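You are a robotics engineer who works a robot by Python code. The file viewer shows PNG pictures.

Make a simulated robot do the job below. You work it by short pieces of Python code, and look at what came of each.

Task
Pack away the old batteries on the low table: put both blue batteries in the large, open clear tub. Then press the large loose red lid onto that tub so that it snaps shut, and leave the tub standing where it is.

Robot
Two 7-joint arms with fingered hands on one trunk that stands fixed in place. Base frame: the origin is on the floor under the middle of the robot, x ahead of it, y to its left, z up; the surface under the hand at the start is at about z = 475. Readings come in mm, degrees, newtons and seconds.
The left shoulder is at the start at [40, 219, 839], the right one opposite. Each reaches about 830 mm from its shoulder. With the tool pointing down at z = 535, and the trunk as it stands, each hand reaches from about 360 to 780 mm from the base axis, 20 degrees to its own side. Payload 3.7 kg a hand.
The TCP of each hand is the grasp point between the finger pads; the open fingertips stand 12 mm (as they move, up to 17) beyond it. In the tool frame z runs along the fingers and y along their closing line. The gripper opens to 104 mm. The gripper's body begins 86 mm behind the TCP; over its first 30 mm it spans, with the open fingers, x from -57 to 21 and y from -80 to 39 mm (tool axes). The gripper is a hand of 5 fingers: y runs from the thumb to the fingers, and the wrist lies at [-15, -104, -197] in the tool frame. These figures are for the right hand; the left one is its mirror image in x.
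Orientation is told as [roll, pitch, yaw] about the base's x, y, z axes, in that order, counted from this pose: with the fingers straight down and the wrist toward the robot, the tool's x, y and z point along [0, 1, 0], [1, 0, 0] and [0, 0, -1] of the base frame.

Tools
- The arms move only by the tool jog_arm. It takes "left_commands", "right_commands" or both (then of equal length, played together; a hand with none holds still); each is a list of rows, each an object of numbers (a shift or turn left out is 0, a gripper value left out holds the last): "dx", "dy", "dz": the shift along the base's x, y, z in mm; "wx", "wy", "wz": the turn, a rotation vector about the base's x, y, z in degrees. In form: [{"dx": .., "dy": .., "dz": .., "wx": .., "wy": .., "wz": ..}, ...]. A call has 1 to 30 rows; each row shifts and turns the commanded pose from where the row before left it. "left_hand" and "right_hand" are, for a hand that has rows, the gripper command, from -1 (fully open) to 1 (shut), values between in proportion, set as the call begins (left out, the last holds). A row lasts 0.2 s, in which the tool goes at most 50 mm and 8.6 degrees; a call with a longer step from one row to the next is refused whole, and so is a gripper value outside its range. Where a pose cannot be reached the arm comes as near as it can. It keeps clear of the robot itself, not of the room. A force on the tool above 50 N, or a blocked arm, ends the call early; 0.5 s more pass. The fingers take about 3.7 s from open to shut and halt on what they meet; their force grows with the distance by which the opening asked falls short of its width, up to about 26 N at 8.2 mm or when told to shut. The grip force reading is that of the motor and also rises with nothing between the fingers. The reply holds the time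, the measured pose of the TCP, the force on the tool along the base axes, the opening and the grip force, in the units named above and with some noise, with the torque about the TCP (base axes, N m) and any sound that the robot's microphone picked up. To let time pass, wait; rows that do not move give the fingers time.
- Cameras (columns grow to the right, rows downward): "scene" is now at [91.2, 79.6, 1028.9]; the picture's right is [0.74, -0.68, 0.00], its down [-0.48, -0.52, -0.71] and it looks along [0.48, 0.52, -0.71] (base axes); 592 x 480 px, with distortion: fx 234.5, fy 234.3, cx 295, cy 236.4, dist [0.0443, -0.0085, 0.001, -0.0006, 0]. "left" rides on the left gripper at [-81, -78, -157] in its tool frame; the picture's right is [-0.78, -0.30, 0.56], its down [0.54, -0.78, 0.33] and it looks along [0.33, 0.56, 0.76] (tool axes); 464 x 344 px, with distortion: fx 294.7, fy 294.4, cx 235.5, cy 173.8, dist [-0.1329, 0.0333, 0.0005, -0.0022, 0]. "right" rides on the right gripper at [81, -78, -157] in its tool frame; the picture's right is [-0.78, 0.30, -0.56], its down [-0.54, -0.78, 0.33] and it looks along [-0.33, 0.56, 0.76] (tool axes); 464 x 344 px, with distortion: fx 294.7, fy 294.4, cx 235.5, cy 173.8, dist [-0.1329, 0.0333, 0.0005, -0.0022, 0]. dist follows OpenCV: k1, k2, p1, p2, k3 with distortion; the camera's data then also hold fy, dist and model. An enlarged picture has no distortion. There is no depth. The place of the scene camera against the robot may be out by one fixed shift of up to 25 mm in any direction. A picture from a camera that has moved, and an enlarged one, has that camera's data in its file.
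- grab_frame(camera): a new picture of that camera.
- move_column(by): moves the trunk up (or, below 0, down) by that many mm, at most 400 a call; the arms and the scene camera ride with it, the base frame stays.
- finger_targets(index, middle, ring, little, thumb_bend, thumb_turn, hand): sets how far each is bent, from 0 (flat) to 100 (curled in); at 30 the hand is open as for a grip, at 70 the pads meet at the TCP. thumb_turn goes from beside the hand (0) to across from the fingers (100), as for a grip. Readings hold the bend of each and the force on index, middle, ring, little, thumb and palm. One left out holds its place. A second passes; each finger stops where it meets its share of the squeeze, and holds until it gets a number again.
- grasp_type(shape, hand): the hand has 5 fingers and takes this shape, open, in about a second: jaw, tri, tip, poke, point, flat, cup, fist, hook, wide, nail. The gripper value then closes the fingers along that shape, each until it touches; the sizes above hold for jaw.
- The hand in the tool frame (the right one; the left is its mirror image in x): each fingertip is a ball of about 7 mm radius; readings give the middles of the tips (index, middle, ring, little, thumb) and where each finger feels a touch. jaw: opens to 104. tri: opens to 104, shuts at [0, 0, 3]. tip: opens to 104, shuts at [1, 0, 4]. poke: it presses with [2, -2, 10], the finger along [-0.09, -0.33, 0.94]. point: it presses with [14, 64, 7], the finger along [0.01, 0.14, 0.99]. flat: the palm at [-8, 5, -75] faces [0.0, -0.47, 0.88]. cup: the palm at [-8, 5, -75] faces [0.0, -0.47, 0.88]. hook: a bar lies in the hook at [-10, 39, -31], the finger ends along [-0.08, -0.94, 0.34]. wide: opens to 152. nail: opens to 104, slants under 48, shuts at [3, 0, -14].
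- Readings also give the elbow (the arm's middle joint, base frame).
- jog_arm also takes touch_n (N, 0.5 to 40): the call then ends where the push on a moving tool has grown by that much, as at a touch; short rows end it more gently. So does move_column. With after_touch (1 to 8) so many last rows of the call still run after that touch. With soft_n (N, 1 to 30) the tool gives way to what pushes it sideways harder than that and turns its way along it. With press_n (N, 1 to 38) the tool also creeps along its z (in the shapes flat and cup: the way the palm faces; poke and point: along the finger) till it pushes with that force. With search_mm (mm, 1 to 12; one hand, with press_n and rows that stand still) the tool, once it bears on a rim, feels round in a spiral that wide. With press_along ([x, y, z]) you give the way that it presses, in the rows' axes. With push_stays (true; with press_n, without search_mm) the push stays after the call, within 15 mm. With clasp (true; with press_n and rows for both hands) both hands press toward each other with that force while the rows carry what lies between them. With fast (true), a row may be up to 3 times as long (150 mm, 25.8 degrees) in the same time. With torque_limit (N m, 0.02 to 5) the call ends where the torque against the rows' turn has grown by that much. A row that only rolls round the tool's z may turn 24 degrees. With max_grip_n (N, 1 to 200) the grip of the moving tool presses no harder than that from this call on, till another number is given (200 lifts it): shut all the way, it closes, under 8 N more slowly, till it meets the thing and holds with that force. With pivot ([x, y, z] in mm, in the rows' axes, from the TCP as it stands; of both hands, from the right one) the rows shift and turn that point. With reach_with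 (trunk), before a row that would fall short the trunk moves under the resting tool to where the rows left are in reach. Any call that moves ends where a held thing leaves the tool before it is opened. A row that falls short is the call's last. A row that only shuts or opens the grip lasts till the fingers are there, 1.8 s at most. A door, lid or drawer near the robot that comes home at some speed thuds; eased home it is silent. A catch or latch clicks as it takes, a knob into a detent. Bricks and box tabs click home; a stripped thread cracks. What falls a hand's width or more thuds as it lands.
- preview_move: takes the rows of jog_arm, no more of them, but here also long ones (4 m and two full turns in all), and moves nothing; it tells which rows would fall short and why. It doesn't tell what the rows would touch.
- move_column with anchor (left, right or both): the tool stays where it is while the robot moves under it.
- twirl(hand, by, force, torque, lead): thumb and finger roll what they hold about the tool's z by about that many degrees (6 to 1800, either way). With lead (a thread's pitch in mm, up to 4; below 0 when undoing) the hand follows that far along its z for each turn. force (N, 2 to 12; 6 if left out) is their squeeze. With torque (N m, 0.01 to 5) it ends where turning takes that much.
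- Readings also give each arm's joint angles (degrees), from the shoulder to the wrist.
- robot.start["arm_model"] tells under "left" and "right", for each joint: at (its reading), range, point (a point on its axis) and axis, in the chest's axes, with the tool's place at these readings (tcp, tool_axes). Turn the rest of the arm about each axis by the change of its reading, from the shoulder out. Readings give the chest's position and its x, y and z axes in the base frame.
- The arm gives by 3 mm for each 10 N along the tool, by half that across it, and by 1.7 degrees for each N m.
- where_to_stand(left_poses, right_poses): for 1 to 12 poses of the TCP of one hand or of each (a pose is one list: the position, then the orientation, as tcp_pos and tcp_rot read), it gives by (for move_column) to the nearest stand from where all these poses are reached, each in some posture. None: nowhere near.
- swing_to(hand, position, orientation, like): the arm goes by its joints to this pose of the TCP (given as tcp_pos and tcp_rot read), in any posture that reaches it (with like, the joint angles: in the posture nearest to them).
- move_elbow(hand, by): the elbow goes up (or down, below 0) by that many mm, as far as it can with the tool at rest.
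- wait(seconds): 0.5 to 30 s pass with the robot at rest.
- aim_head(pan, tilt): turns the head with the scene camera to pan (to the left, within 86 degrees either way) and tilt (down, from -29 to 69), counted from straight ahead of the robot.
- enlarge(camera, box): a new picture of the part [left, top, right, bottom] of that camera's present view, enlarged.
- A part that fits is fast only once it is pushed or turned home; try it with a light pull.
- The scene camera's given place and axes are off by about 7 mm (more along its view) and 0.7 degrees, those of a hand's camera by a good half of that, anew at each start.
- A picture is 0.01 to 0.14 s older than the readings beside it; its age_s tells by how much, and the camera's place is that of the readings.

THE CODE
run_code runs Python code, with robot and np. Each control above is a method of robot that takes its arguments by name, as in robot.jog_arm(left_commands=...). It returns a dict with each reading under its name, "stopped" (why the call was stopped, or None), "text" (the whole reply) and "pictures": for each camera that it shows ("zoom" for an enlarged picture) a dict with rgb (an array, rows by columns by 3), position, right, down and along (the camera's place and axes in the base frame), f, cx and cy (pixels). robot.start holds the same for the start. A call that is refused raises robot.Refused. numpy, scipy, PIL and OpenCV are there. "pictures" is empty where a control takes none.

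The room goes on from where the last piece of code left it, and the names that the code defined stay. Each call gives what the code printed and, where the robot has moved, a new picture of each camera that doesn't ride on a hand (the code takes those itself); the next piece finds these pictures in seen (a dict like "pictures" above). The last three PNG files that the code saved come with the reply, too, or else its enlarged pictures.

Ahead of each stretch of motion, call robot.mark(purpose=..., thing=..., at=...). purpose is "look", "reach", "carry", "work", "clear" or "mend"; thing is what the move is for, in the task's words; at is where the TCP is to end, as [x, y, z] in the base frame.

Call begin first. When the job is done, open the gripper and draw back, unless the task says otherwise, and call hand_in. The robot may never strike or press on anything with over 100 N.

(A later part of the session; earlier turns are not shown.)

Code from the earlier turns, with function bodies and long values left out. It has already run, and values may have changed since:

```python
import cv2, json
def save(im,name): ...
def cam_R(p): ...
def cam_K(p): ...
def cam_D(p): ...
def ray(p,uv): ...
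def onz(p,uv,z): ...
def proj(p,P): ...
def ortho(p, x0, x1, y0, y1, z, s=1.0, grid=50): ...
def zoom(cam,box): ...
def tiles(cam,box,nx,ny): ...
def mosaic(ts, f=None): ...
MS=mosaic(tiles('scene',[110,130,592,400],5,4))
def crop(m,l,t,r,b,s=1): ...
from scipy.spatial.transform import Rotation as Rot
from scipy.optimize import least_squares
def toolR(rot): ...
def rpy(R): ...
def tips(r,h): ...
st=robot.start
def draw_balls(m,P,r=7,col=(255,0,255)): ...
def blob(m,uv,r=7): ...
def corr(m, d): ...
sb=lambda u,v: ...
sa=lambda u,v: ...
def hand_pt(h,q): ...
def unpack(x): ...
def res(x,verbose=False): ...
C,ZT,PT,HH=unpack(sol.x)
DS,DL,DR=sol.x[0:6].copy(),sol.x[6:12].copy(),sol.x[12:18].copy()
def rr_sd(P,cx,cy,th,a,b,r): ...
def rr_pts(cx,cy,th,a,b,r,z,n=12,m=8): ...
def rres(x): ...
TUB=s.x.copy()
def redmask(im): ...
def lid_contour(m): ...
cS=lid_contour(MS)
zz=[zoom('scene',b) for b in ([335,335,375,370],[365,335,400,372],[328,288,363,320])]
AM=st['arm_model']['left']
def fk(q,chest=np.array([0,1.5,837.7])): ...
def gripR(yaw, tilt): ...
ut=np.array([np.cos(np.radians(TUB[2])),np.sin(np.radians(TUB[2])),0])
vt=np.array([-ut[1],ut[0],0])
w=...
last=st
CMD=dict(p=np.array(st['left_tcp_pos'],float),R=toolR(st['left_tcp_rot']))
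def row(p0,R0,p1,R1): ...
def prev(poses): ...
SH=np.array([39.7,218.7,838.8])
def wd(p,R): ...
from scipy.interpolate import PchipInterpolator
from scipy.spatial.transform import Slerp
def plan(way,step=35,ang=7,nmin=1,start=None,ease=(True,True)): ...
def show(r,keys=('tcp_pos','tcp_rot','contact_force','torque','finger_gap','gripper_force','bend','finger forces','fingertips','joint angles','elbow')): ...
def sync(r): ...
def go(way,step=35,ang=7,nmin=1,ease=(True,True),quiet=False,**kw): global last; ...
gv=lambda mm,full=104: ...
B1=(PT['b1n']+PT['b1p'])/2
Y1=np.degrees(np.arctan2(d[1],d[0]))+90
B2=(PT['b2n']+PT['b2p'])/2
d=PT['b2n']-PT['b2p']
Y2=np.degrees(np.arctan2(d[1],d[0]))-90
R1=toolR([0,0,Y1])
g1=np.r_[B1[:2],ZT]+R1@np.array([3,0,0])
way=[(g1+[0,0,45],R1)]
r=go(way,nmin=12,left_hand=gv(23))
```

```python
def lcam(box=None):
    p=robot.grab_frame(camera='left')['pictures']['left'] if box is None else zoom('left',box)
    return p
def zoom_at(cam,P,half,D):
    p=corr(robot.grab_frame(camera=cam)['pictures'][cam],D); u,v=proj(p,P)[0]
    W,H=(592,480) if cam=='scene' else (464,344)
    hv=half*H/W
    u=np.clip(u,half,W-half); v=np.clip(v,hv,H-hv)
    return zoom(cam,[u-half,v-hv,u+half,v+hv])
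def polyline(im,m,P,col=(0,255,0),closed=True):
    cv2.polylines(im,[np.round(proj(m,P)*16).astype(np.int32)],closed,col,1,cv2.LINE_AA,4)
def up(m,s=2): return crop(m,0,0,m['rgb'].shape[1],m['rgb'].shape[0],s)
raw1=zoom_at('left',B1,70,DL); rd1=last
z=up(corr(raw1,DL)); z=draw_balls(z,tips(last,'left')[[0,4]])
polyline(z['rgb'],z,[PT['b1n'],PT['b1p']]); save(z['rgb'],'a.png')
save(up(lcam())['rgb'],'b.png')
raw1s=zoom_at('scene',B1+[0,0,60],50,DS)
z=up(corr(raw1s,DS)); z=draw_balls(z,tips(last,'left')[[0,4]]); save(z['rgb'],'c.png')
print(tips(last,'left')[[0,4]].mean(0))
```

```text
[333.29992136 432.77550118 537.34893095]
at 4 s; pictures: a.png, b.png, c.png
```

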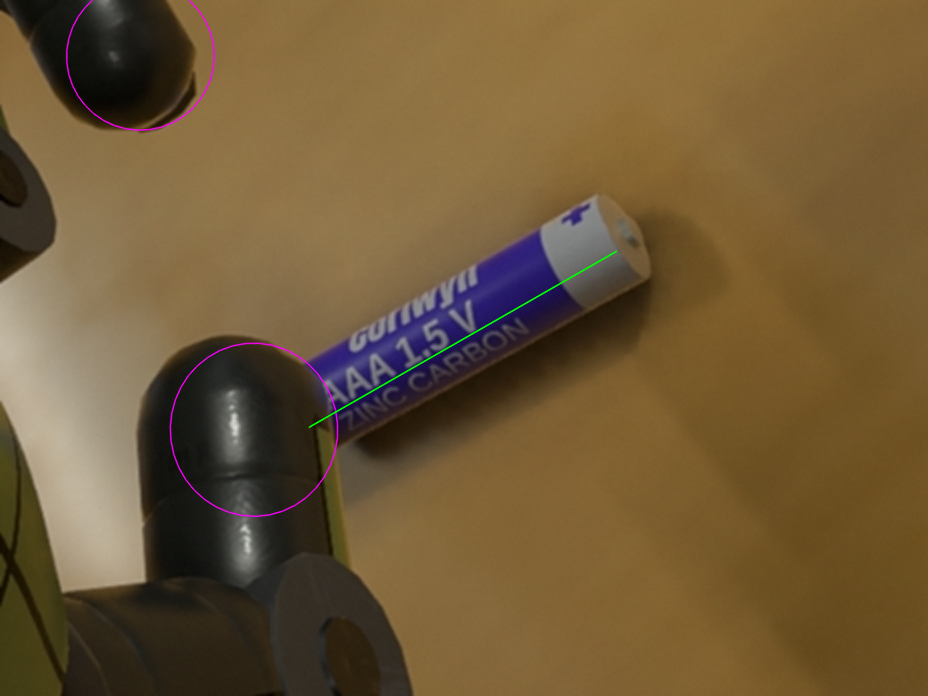

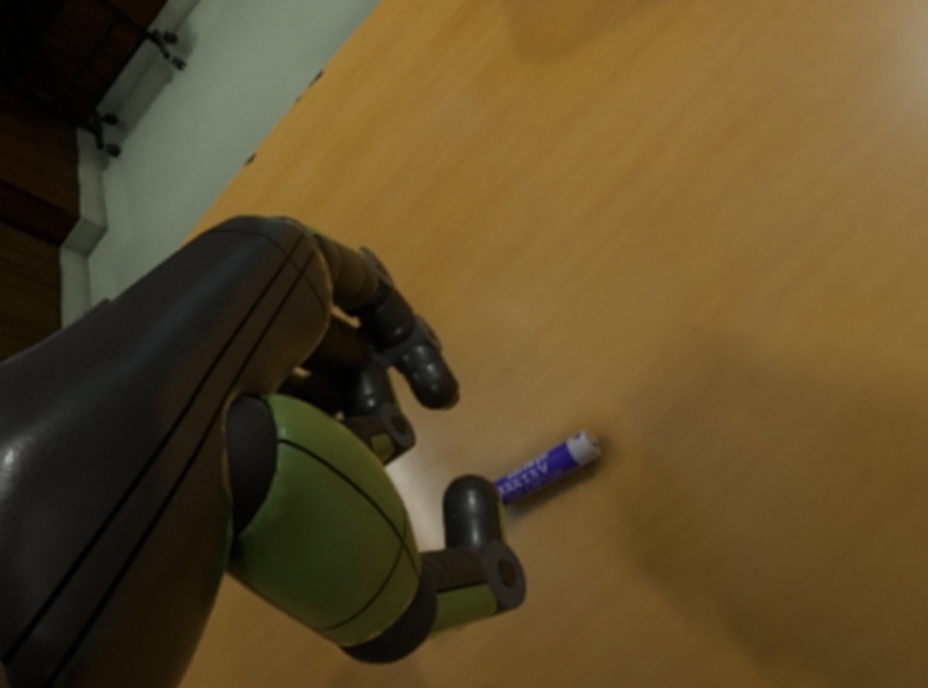

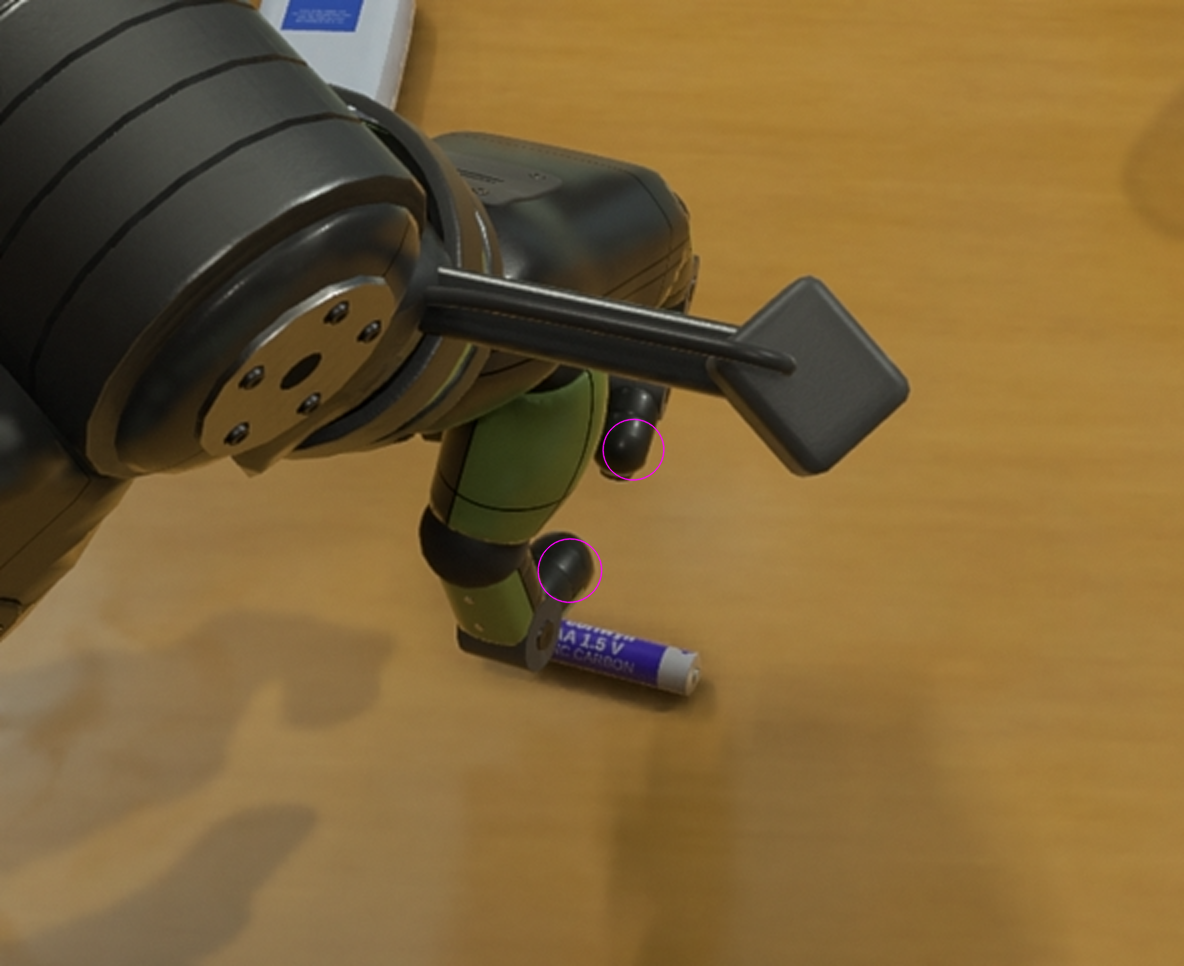

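```python
z=up(corr(raw1,DL)); e=onz(z,[(625,236)],482)[0]; print(e,PT['b1p'])
sync(last)
g1=np.r_[B1[:2],ZT-1.5]+R1@np.array([2.3,0.3,0])
r=go([(g1,R1)],step=20,quiet=True); print(r['left_tcp_pos'],r['left_contact_force'],r['left_elbow'])
still=lambda n:[dict(dx=0.0)]*n
r=robot.jog_arm(left_commands=still(3),press_n=3); last=r; show(r)
```

```text
[344.74066493 415.9035792  482.        ] [343.08966053 416.81395332 481.99369004]
[332.7, 439.0, 474.4] [-0.4, 0.2, -0.6] [-47.3, 391.8, 589.1]
t 7.0 stopped: None
   left_tcp_pos: [332.3, 438.7, 470.2]
   left_tcp_rot: [0.0, 0.1, 30.9]
   left_contact_force: [-0.9, 0.5, 0.2]
   left_mean force: [0.02, 0.16, -0.18]
   left_torque: [-0.05, 0.02, 0.0]
   left_finger_gap: 23.7
   left_gripper_force: 0.1
   left_shape: nail
   left_bend: [72.0, 93.0, 95.0, 96.0, 50.0, 100.0]
   left_finger forces: [0.0, 0.0, 0.1, 0.0, 0.0, 0.0]
   left_fingertips: [[-3.3, 19.6, -14.1], [9.4, -3.2, -46.9], [25.0, -7.0, -54.9], [36.7, -7.9, -61.8], [-2.4, -18.4, -14.6]]
   left_joint angles: [-22.8, 31.3, 24.2, 125.9, 20.2, -77.7, 30.9]
   left_elbow: [-46.9, 389.5, 587.8]
   left joints allow a turn about the tool's z of: [230.0, -230.0]
   chest position: [-0.3, 1.1, 837.7]
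at 7 s; pictures: scene
```

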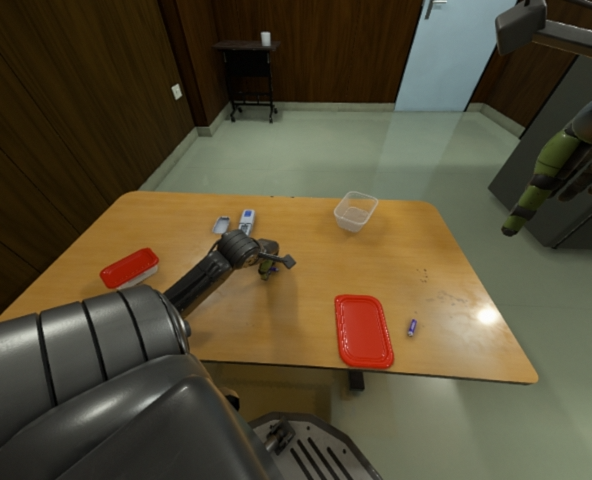

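```python
r=robot.jog_arm(left_commands=still(4),press_n=3); last=r; show(r)
raw=zoom_at('left',B1,70,DL)
z=up(corr(raw,DL)); z=draw_balls(z,tips(last,'left')[[0,4]])
polyline(z['rgb'],z,[PT['b1n'],PT['b1p']]); save(z['rgb'],'a.png')
```

```text
t 8.1 stopped: None
   left_tcp_pos: [332.1, 439.3, 467.6]
   left_tcp_rot: [-0.1, 0.0, 30.8]
   left_contact_force: [-0.5, -0.2, 2.6]
   left_mean force: [0.01, 0.25, 0.11]
   left_torque: [0.0, 0.0, 0.0]
   left_finger_gap: 23.8
   left_gripper_force: 0.0
   left_shape: nail
   left_bend: [72.0, 93.0, 95.0, 96.0, 50.0, 100.0]
   left_finger forces: [0.8, 0.0, 0.1, 0.0, 1.1, 0.0]
   left_fingertips: [[-3.3, 19.6, -14.1], [9.4, -3.2, -46.9], [25.0, -7.0, -54.9], [36.7, -7.9, -61.8], [-2.4, -18.4, -14.6]]
   left_touch: [[-6.6, 13.6, -6.9], -, -, -, [-2.0, -19.9, -6.8]]
   left_joint angles: [-23.0, 31.1, 24.0, 125.4, 19.9, -76.9, 30.7]
   left_elbow: [-47.0, 389.7, 583.9]
   left joints allow a turn about the tool's z of: [230.0, -230.0]
   chest position: [0.6, 1.7, 837.8]
at 8 s; pictures: scene, a.png
```

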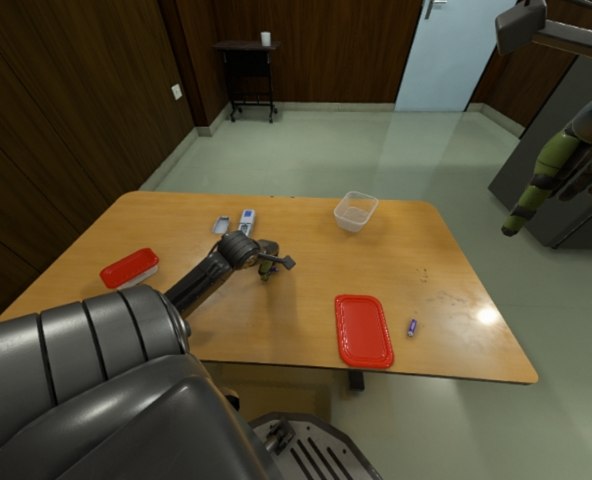

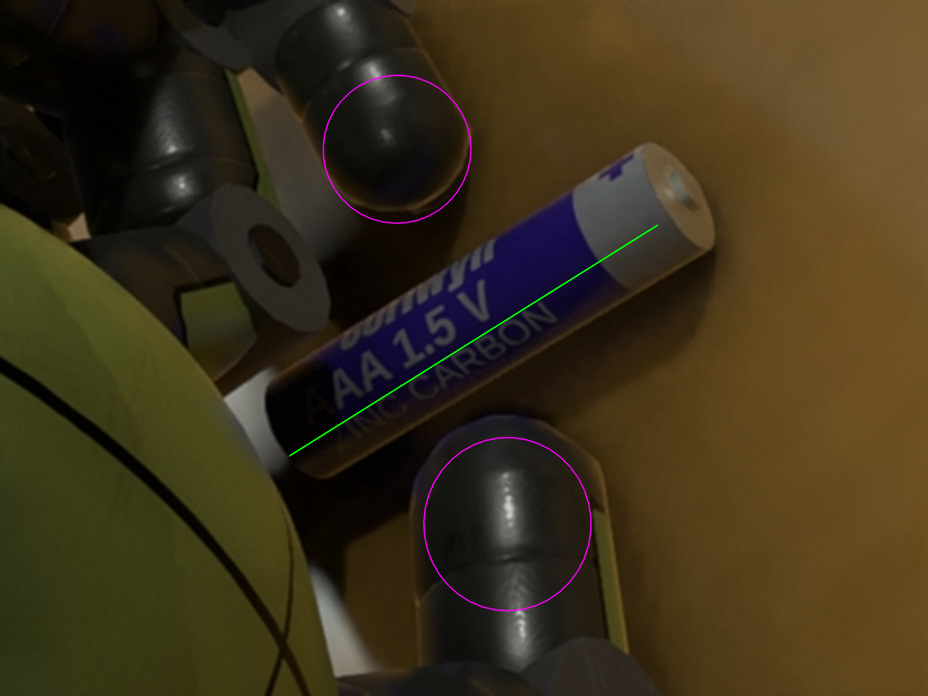

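```python
raw1b=raw; rd1b=last
r=robot.jog_arm(left_commands=still(1),press_n=3,max_grip_n=6,left_hand=1); last=r; show(r)
raw=zoom_at('left',B1,70,DL)
z=up(corr(raw,DL)); save(z['rgb'],'a.png')
```

```text
t 9.8 stopped: None
   left_tcp_pos: [332.2, 439.2, 467.7]
   left_tcp_rot: [-0.1, 0.0, 30.9]
   left_contact_force: [0.0, 0.7, 3.1]
   left_torque: [0.01, -0.05, 0.03]
   left_finger_gap: 6.4
   left_gripper_force: 6.1
   left_shape: nail
   left_bend: [75.0, 96.0, 98.0, 99.0, 50.0, 100.0]
   left_finger forces: [6.4, 0.1, 0.0, 0.1, 4.2, 0.0]
   left_fingertips: [[-3.8, 8.7, -14.3], [9.3, -3.1, -51.9], [25.3, -6.6, -60.1], [36.5, -8.1, -65.9], [-3.0, -11.6, -14.3]]
   left_touch: [[-5.2, 7.7, -10.7], -, -, -, [-3.2, -5.8, -14.2]]
   left_joint angles: [-22.9, 31.0, 24.0, 125.4, 19.9, -76.9, 30.7]
   left_elbow: [-46.0, 387.6, 586.2]
   left joints allow a turn about the tool's z of: [230.0, -230.0]
   chest position: [0.6, 1.7, 837.8]
at 10 s; pictures: scene, a.png
```

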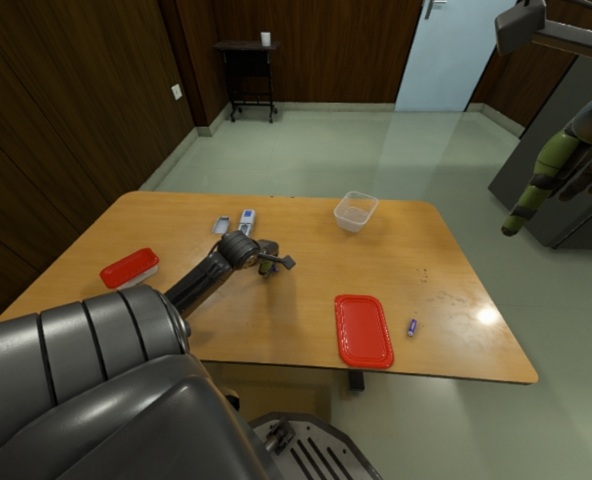

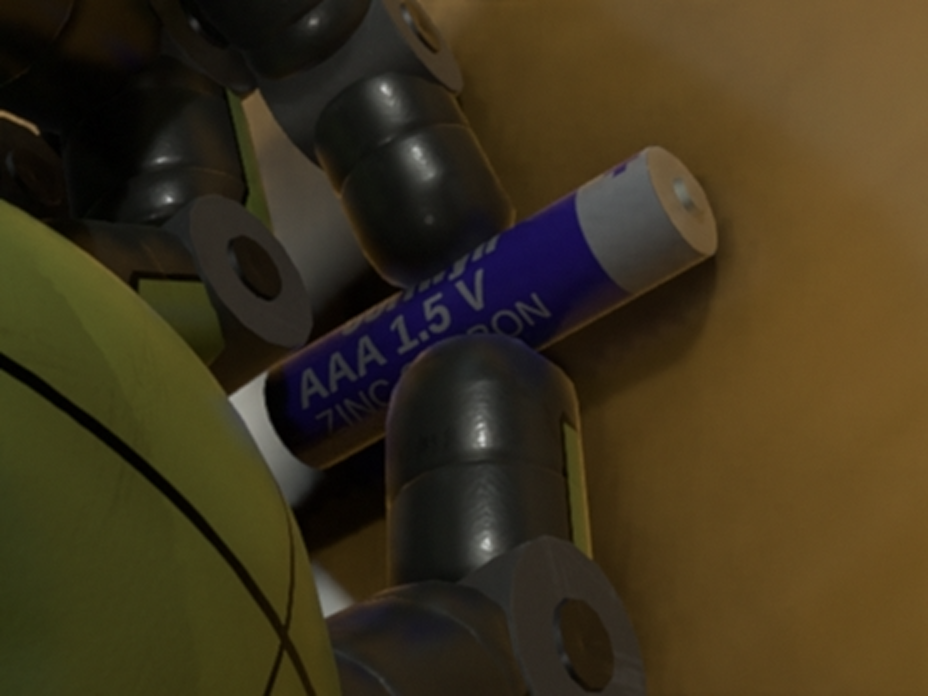

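```python
ZT=474.5
sync(last)
RT=toolR([0,-4,TUB[2]])
d1=np.r_[TUB[:2],474]+3*ut-12*vt
robot.mark(purpose='carry',thing='first blue battery',at=[float(v) for v in d1])
r=go([(CMD['p']+[0,0,24],CMD['R'])],step=8,ease=(False,False),quiet=True)
print(r['stopped'],r['left_finger_gap'],r['left_finger forces'],r.get('left_touch'))
if not r['stopped'] and r['left_finger_gap']>4.5 and r['left_finger forces'][0]>2:
    p=CMD['p']; top=np.r_[d1[:2],562]
    way=[(np.r_[p[:2]+0.25*(top[:2]-p[:2]),560],toolR([0,-1,27])),(np.r_[p[:2]+0.7*(top[:2]-p[:2]),585],toolR([0,-3,20])),(top,RT)]
    pv=robot.preview_move(left_commands=plan(way+[(d1,RT)],step=32)[0]); print(pv['text'],wd(d1,RT))
    if 'every row' in pv['text']:
        r=go(way,step=32)
    save(up(lcam())['rgb'],'b.png')
```

```text
None 4.2 [4.8, 0.1, 0.0, 0.1, 5.1, 0.1] [[-3.5, 3.8, -12.0], None, None, None, [-2.7, -6.9, -12.8]]
at 11 s; pictures: scene
```

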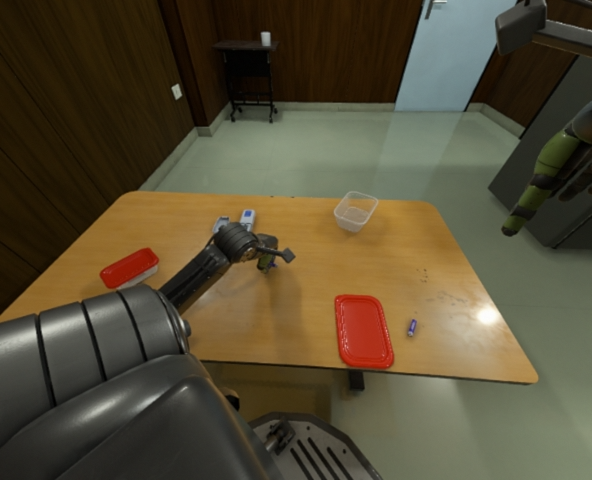

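```python
show(last)
raw=zoom_at('left',tips(last,'left')[[0,4]].mean(0),70,DL)
z=up(corr(raw,DL)); save(z['rgb'],'a.png')
```

```text
t 10.8 stopped: None
   left_tcp_pos: [331.3, 439.4, 489.5]
   left_tcp_rot: [0.0, 0.1, 30.9]
   left_contact_force: [0.0, -0.4, -0.1]
   left_torque: [0.0, -0.03, -0.01]
   left_finger_gap: 4.2
   left_gripper_force: 6.5
   left_shape: nail
   left_bend: [75.0, 100.0, 100.0, 100.0, 50.0, 100.0]
   left_finger forces: [4.8, 0.1, 0.0, 0.1, 5.1, 0.1]
   left_fingertips: [[-4.5, 7.8, -12.5], [9.2, -2.1, -59.3], [25.1, -5.8, -64.7], [36.5, -6.1, -69.7], [-3.0, -11.6, -14.3]]
   left_touch: [[-3.5, 3.8, -12.0], -, -, -, [-2.7, -6.9, -12.8]]
   left_joint angles: [-22.2, 32.7, 26.0, 128.1, 22.2, -81.2, 31.1]
   left_elbow: [-41.7, 399.0, 587.1]
   left joints allow a turn about the tool's z of: [230.0, -230.0]
   chest position: [0.7, 1.9, 837.8]
at 11 s; pictures: a.png
```

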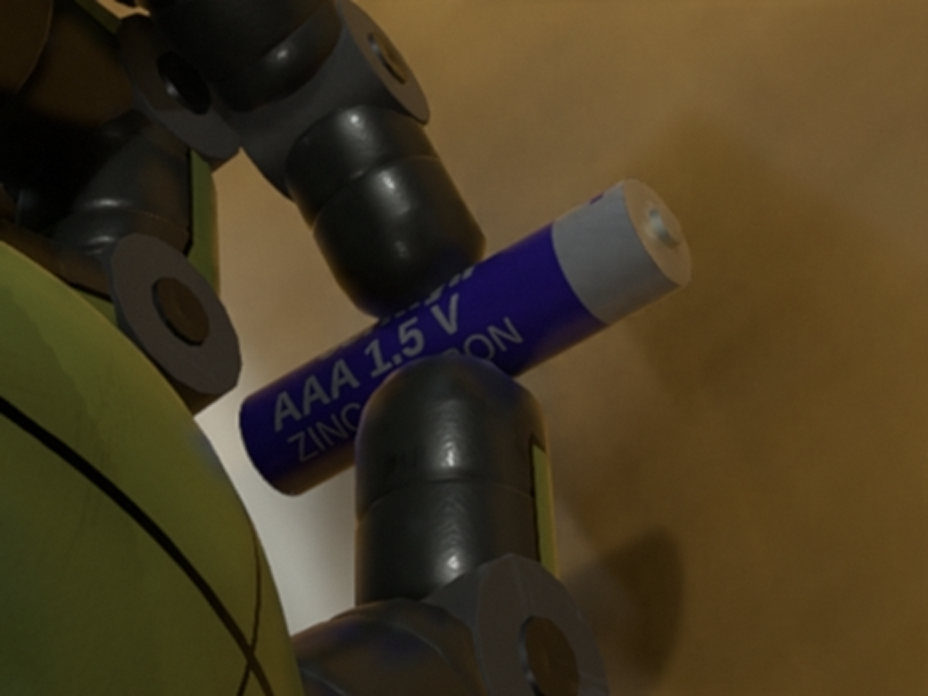

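```python
p=CMD['p']; top=np.r_[d1[:2],560]
way=[(np.r_[p[:2]+0.25*(top[:2]-p[:2]),555],toolR([0,-1,27])),(np.r_[p[:2]+0.7*(top[:2]-p[:2]),580],toolR([0,-3,20])),(top,RT)]
pv=robot.preview_move(left_commands=plan(way+[(d1,RT)],step=32)[0]); print(pv['text'],wd(d1,RT))
if 'every row' in pv['text']:
    r=go(way,step=32)
save(up(lcam())['rgb'],'b.png')
```

```text
every row is in reach
left fingertips at the last pose, as now bent (base frame): [[699.0, 402.0, 486.0], [682.0, 410.0, 531.0], [674.0, 424.0, 537.0], [670.0, 436.0, 542.0], [679.0, 397.0, 487.0]] 586.8005418970217
t 14.8 stopped: None
   left_tcp_pos: [689.8, 401.2, 558.6]
   left_tcp_rot: [0.1, -3.9, 16.5]
   left_contact_force: [0.6, 0.0, -0.5]
   left_torque: [-0.03, -0.05, -0.02]
   left_finger_gap: 4.1
   left_gripper_force: 6.0
   left_shape: nail
   left_bend: [75.0, 100.0, 100.0, 100.0, 50.0, 100.0]
   left_finger forces: [4.7, 0.0, 0.0, 0.0, 5.1, 0.0]
   left_fingertips: [[-4.5, 7.8, -12.5], [9.2, -2.1, -59.3], [25.1, -5.2, -64.9], [37.5, -4.5, -71.3], [-3.0, -11.6, -14.3]]
   left_touch: [[-4.2, 3.9, -11.9], -, -, -, [-3.6, -5.8, -12.5]]
   left_joint angles: [55.1, 25.7, -15.3, 53.2, 19.2, -65.7, 13.0]
   left_elbow: [285.0, 352.6, 691.3]
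   left joints allow a turn about the tool's z of: [40.0, -60.0]
   chest position: [2.3, 1.3, 839.0]
at 15 s; pictures: scene, b.png
```

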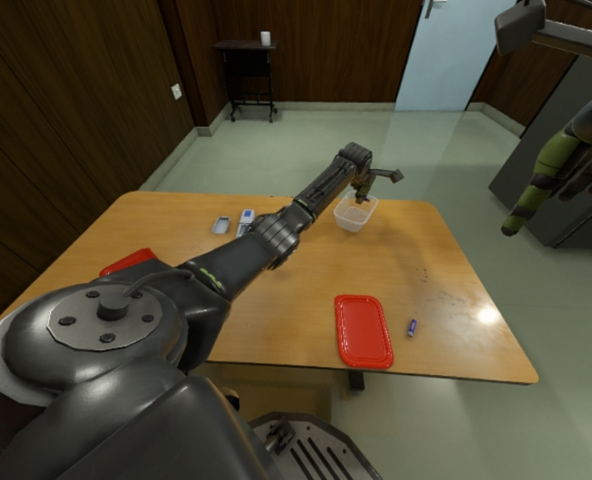

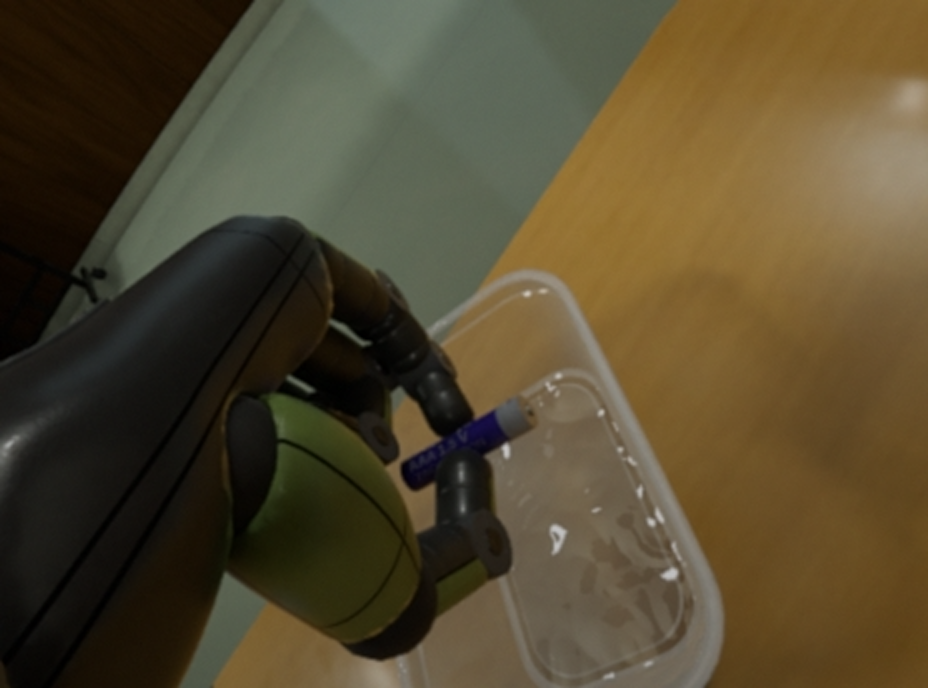

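```python
ML2=mosaic(tiles('left',[170,110,400,344],3,4)); rd2=last
z=corr(ML2,DL); im=z['rgb'].copy(); polyline(im,z,rr_pts(*TUB)); save(im,'a.png')
MS2=zoom('scene',[320,150,410,240])
z=up(corr(MS2,DS)); z=draw_balls(z,tips(last,'left')[[0,4]]); polyline(z['rgb'],z,rr_pts(*TUB)); save(z['rgb'],'b.png')
print(MS2['position'],MS2['along'],MS['position'],MS['along'])
```

```text
[  92.8   78.9 1028.8] [ 0.478   0.5204 -0.7076] [  91.2   79.6 1028.9] [ 0.479   0.5199 -0.7072]
at 15 s; pictures: a.png, b.png
```

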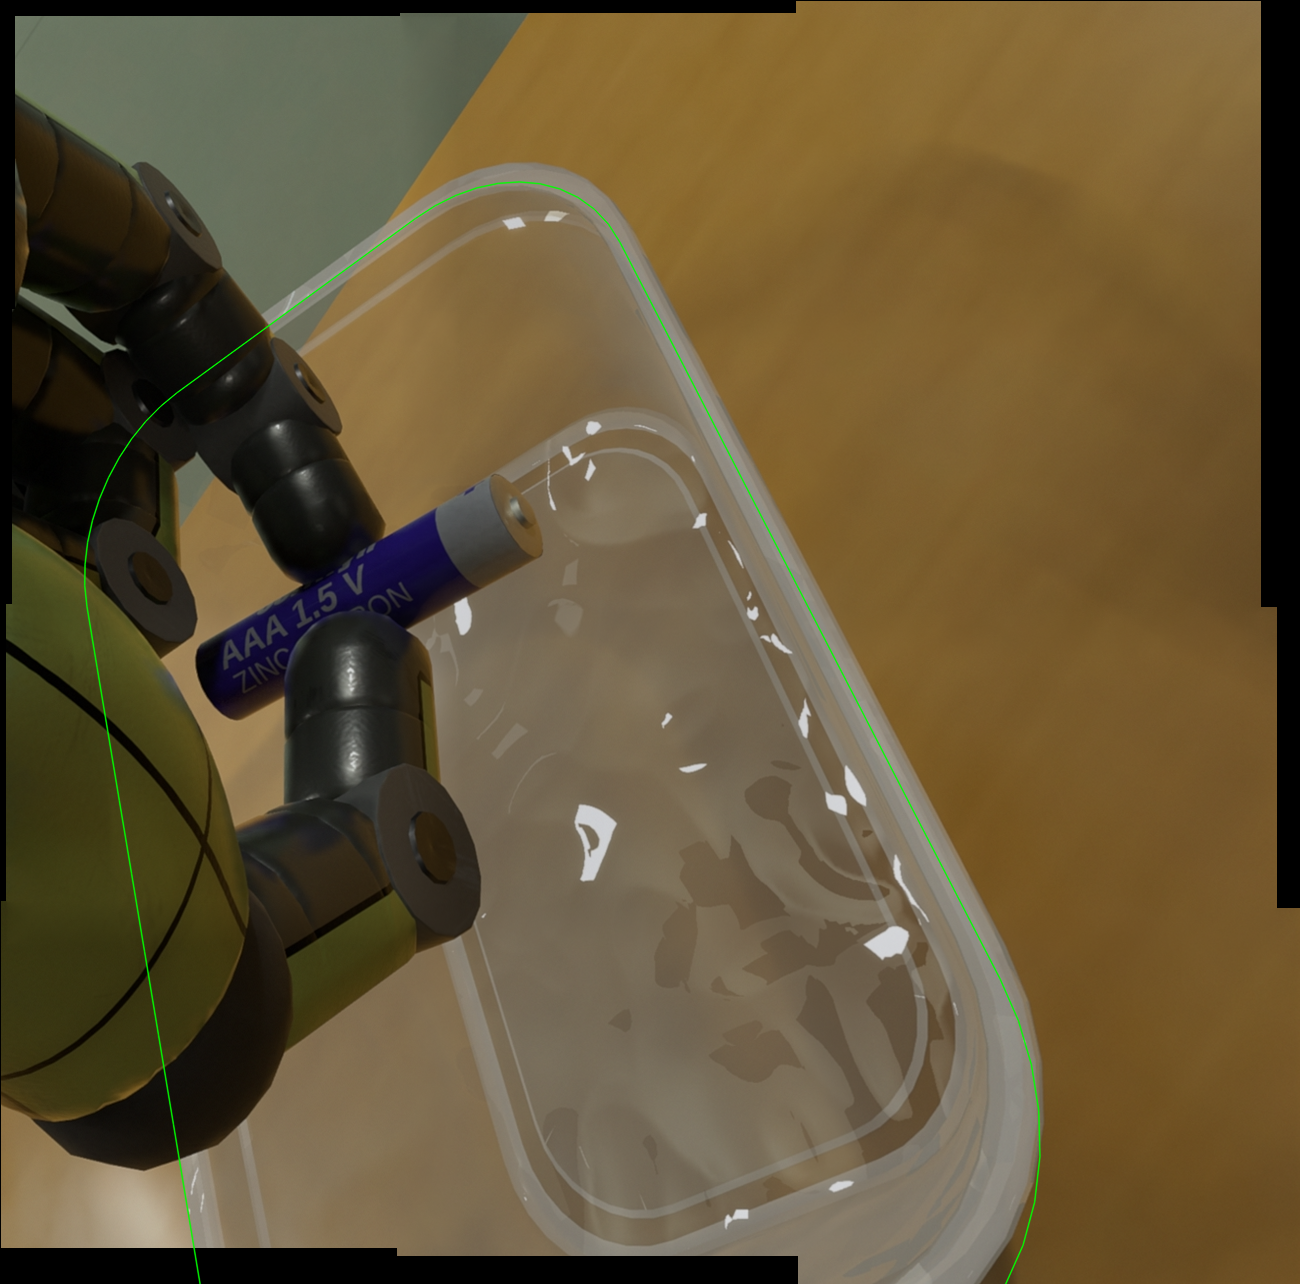

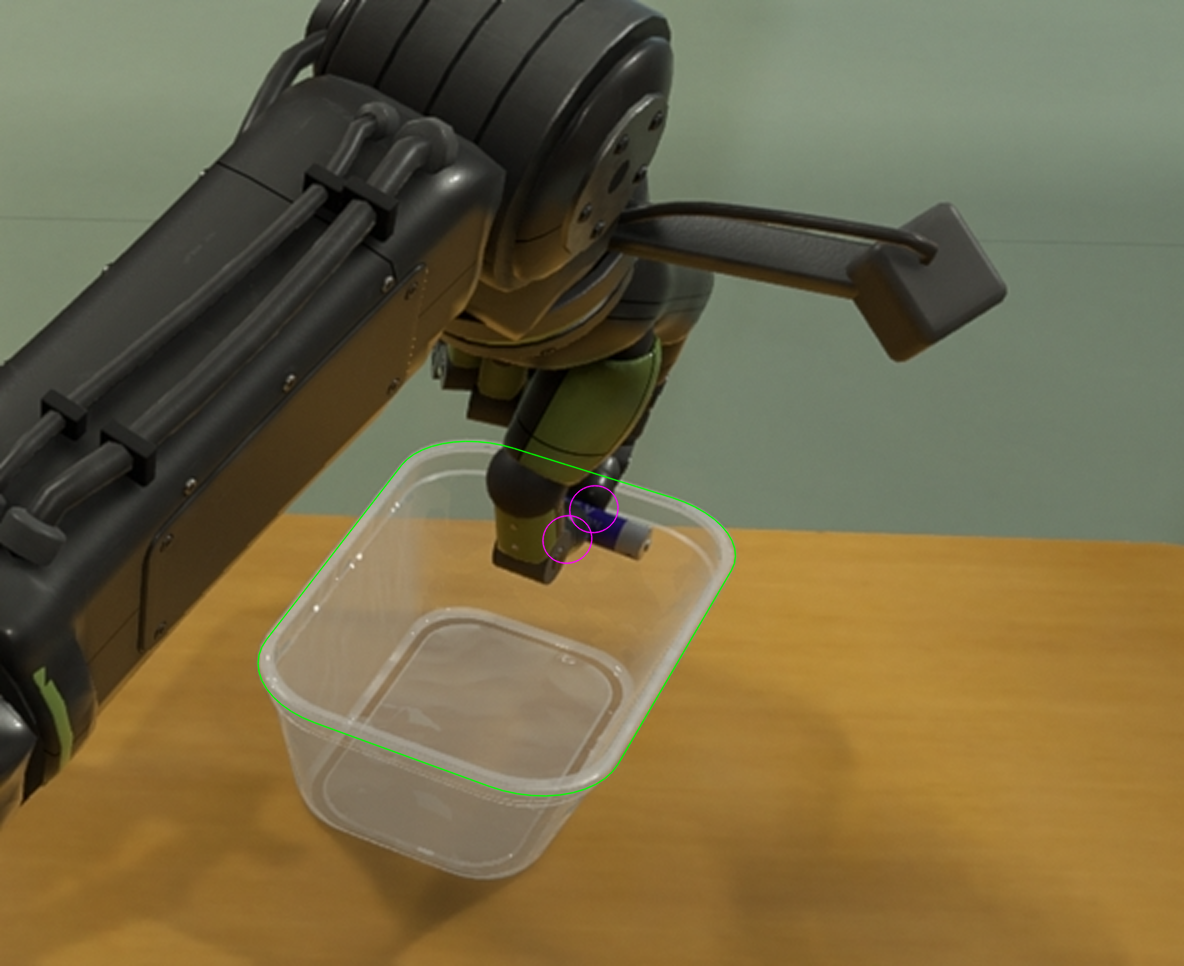

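```python
sync(last)
d1=np.r_[TUB[:2],474]+8*ut-11*vt
r=go([(d1+[0,0,8],RT)],step=25,ease=(True,True),quiet=True); print(r['stopped'],r['left_tcp_pos'],r['left_contact_force'],r['left_finger forces'])
r=go([(d1+[0,0,-3],RT)],step=4,ease=(False,False),touch_n=2)
save(up(lcam())['rgb'],'a.png')
z=up(corr(zoom('scene',[320,160,410,240]),DS)); polyline(z['rgb'],z,rr_pts(*TUB)); save(z['rgb'],'b.png')
```

```text
None [696.8, 407.3, 480.7] [-0.4, -0.3, 0.0] [4.8, 0.1, 0.1, 0.0, 5.0, 0.1]
t 17.7 stopped: stopped in row 3 (left hand): the force on the tool changed by as much as was asked; the commanded pose now lies on the row's line, as far along as the tool got
   left_tcp_pos: [698.3, 406.9, 470.7]
   left_tcp_rot: [-0.1, -4.3, 16.5]
   left_contact_force: [-0.1, -0.3, 1.5]
   left_torque: [0.0, 0.01, -0.02]
   left_finger_gap: 4.2
   left_gripper_force: 5.7
   left_shape: nail
   left_bend: [75.0, 100.0, 100.0, 100.0, 50.0, 100.0]
   left_finger forces: [5.7, 0.0, 0.1, 0.1, 5.7, 0.1]
   left_fingertips: [[-4.5, 7.8, -12.5], [9.2, -2.1, -59.3], [25.1, -5.2, -64.9], [37.5, -4.5, -71.3], [-3.0, -11.6, -14.3]]
   left_touch: [[-3.9, 4.1, -11.4], -, -, -, [-2.8, -6.0, -12.8]]
   left_joint angles: [54.0, 22.2, -15.4, 37.0, 18.8, -48.9, 10.0]
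   left_elbow: [294.7, 331.9, 681.5]
   left joints allow a turn about the tool's z of: [20.0, -40.0]
   chest position: [2.2, 1.2, 839.0]
   stopped in row 3 (left hand): the force on the tool changed by as much as was asked; the commanded pose now lies on the row's line, as far along as the tool got
at 18 s; pictures: scene, a.png, b.png
```

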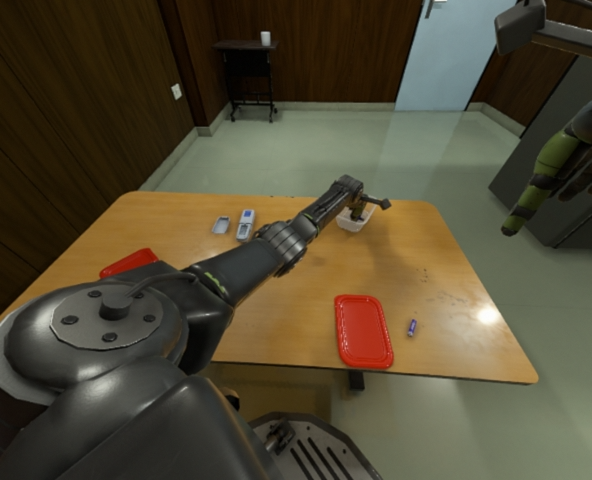

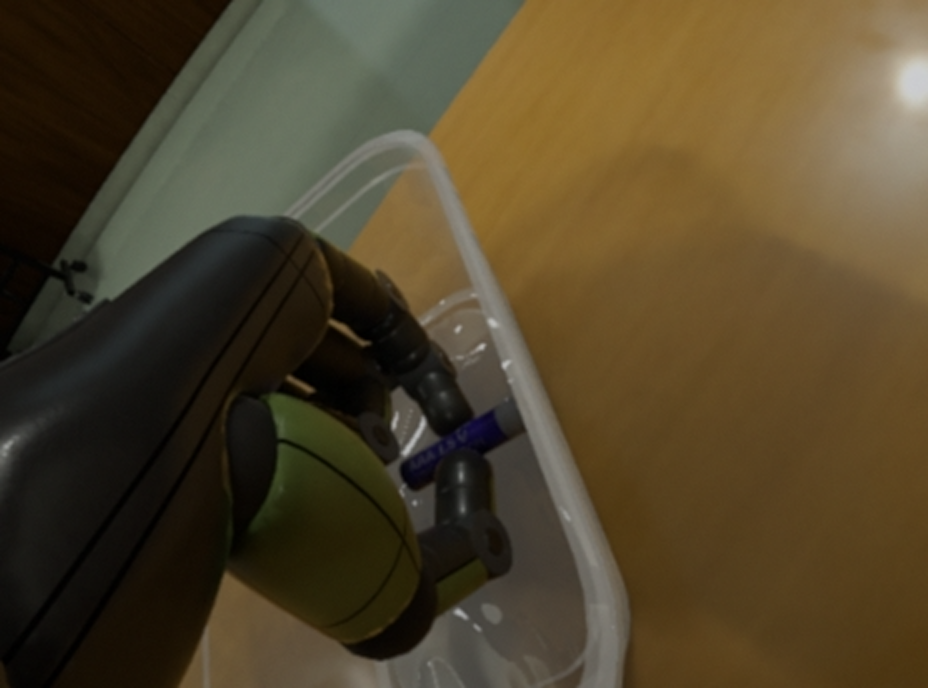

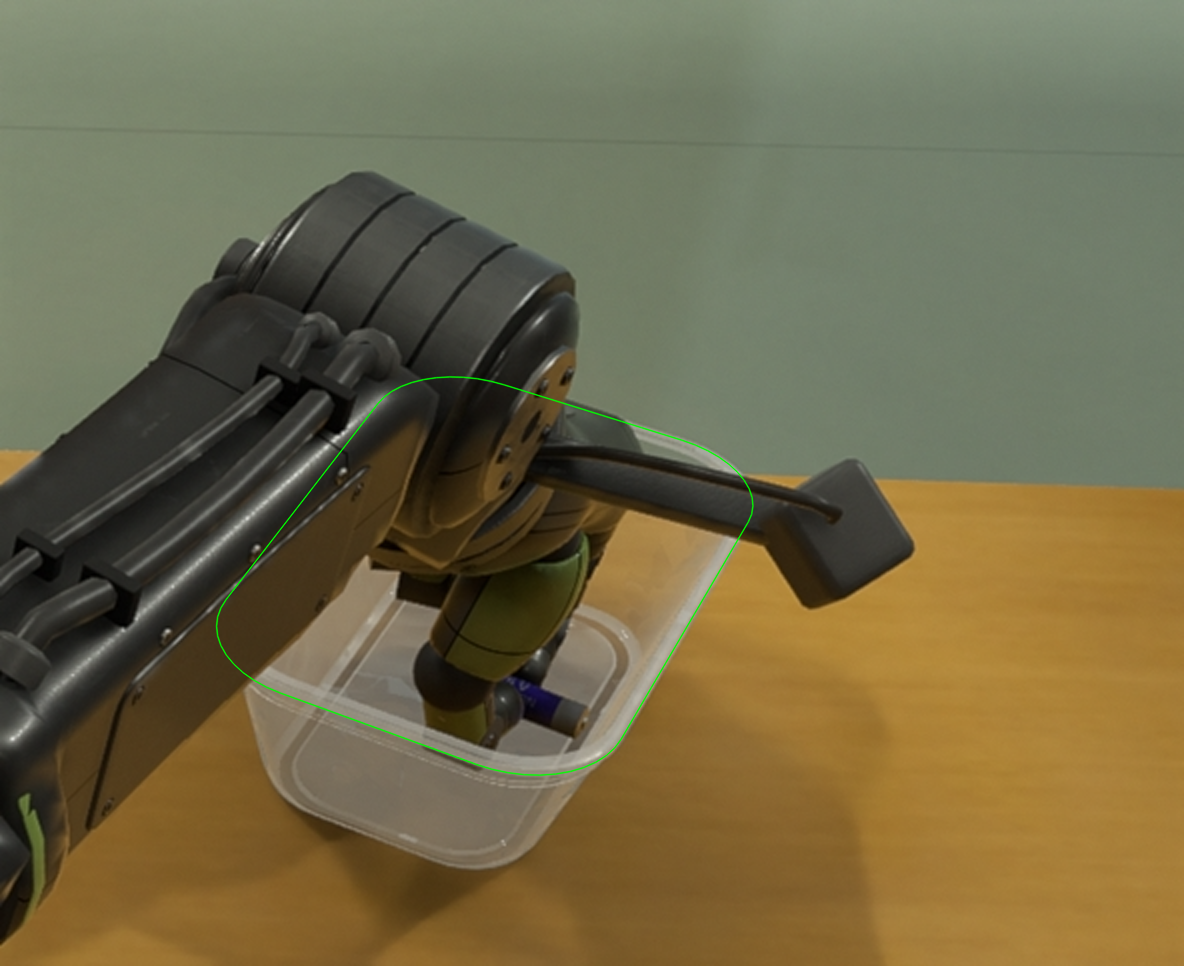

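```python
ML3=mosaic(tiles('left',[90,50,330,344],3,4)); rd3=last
R2=toolR([0,0,Y2]); g2=np.r_[B2[:2]+[1,0],ZT]+R2@np.array([3,0,0])
p=CMD['p']; out=np.r_[p[:2],548]
hov=g2+[0,0,40]
way2=[(np.r_[p[:2]+0.2*(hov[:2]-p[:2]),575],toolR([0,-3,0])),(np.r_[p[:2]+0.75*(hov[:2]-p[:2]),555],toolR([0,-1,-55])),(hov,R2)]
pv=robot.preview_move(left_commands=plan([(out,RT)]+way2+[(g2-[0,0,7],R2)],step=40,ang=7)[0]); print(pv['text'])
if 'every row' in pv['text']:
    robot.mark(purpose='clear',thing='first blue battery',at=[float(v) for v in out])
    r=robot.jog_arm(left_commands=still(1),left_hand=gv(23)); print(r['stopped'],r['t'],r['left_finger_gap'],r['left_finger forces'],r['left_contact_force'])
    if r['left_finger_gap']>15:
        r=go([(out,RT)],step=28,ease=(True,False),quiet=True); print(r['stopped'],r['left_tcp_pos'],r['left_finger forces'])
        z=up(corr(zoom('scene',[320,160,410,240]),DS)); polyline(z['rgb'],z,rr_pts(*TUB)); save(z['rgb'],'b.png')
        if not r['stopped']:
            robot.mark(purpose='reach',thing='second blue battery',at=[float(v) for v in g2-[0,0,7]])
            r=go(way2,step=35,ang=7)
            raw4=zoom_at('left',B2,70,DL); rd4=last
            z=up(corr(raw4,DL)); z=draw_balls(z,tips(last,'left')[[0,4]])
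            polyline(z['rgb'],z,[PT['b2n']-[0,0,2.2],PT['b2p']-[0,0,2.2]]); save(z['rgb'],'a.png')
            save(up(lcam())['rgb'],'c.png')
```

```text
every row is in reach
left fingertips at the last pose, as now bent (base frame): [[469.0, 75.0, 480.0], [479.0, 88.0, 526.0], [494.0, 95.0, 532.0], [506.0, 98.0, 538.0], [465.0, 95.0, 482.0]]
None 19.0 26.0 [0.0, 0.0, 0.1, 0.1, 2.1, 0.0] [0.0, -0.7, 2.5]
None [698.6, 409.0, 547.8] [0.0, 0.0, 0.1, 0.1, 0.0, 0.1]
t 23.9 stopped: None
   left_tcp_pos: [471.6, 82.0, 516.4]
   left_tcp_rot: [0.1, 0.0, -75.9]
   left_contact_force: [0.0, -0.1, -0.8]
   left_torque: [0.0, -0.01, -0.01]
   left_finger_gap: 24.5
   left_gripper_force: 0.1
   left_shape: nail
   left_bend: [71.0, 93.0, 95.0, 96.0, 50.0, 100.0]
   left_finger forces: [0.0, 0.0, 0.1, 0.1, 0.0, 0.1]
   left_fingertips: [[-2.1, 19.3, -13.4], [8.2, -4.1, -48.2], [25.2, -6.6, -56.0], [35.9, -8.3, -61.4], [-1.9, -20.1, -13.9]]
   left_joint angles: [35.0, 21.3, -29.6, 96.0, 60.9, -86.7, -37.8]
   left_elbow: [225.2, 324.5, 602.0]
   left joints allow a turn about the tool's z of: [150.0, -120.0]
   chest position: [1.2, 0.9, 838.8]
at 24 s; pictures: scene, b.png, a.png, c.png
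```

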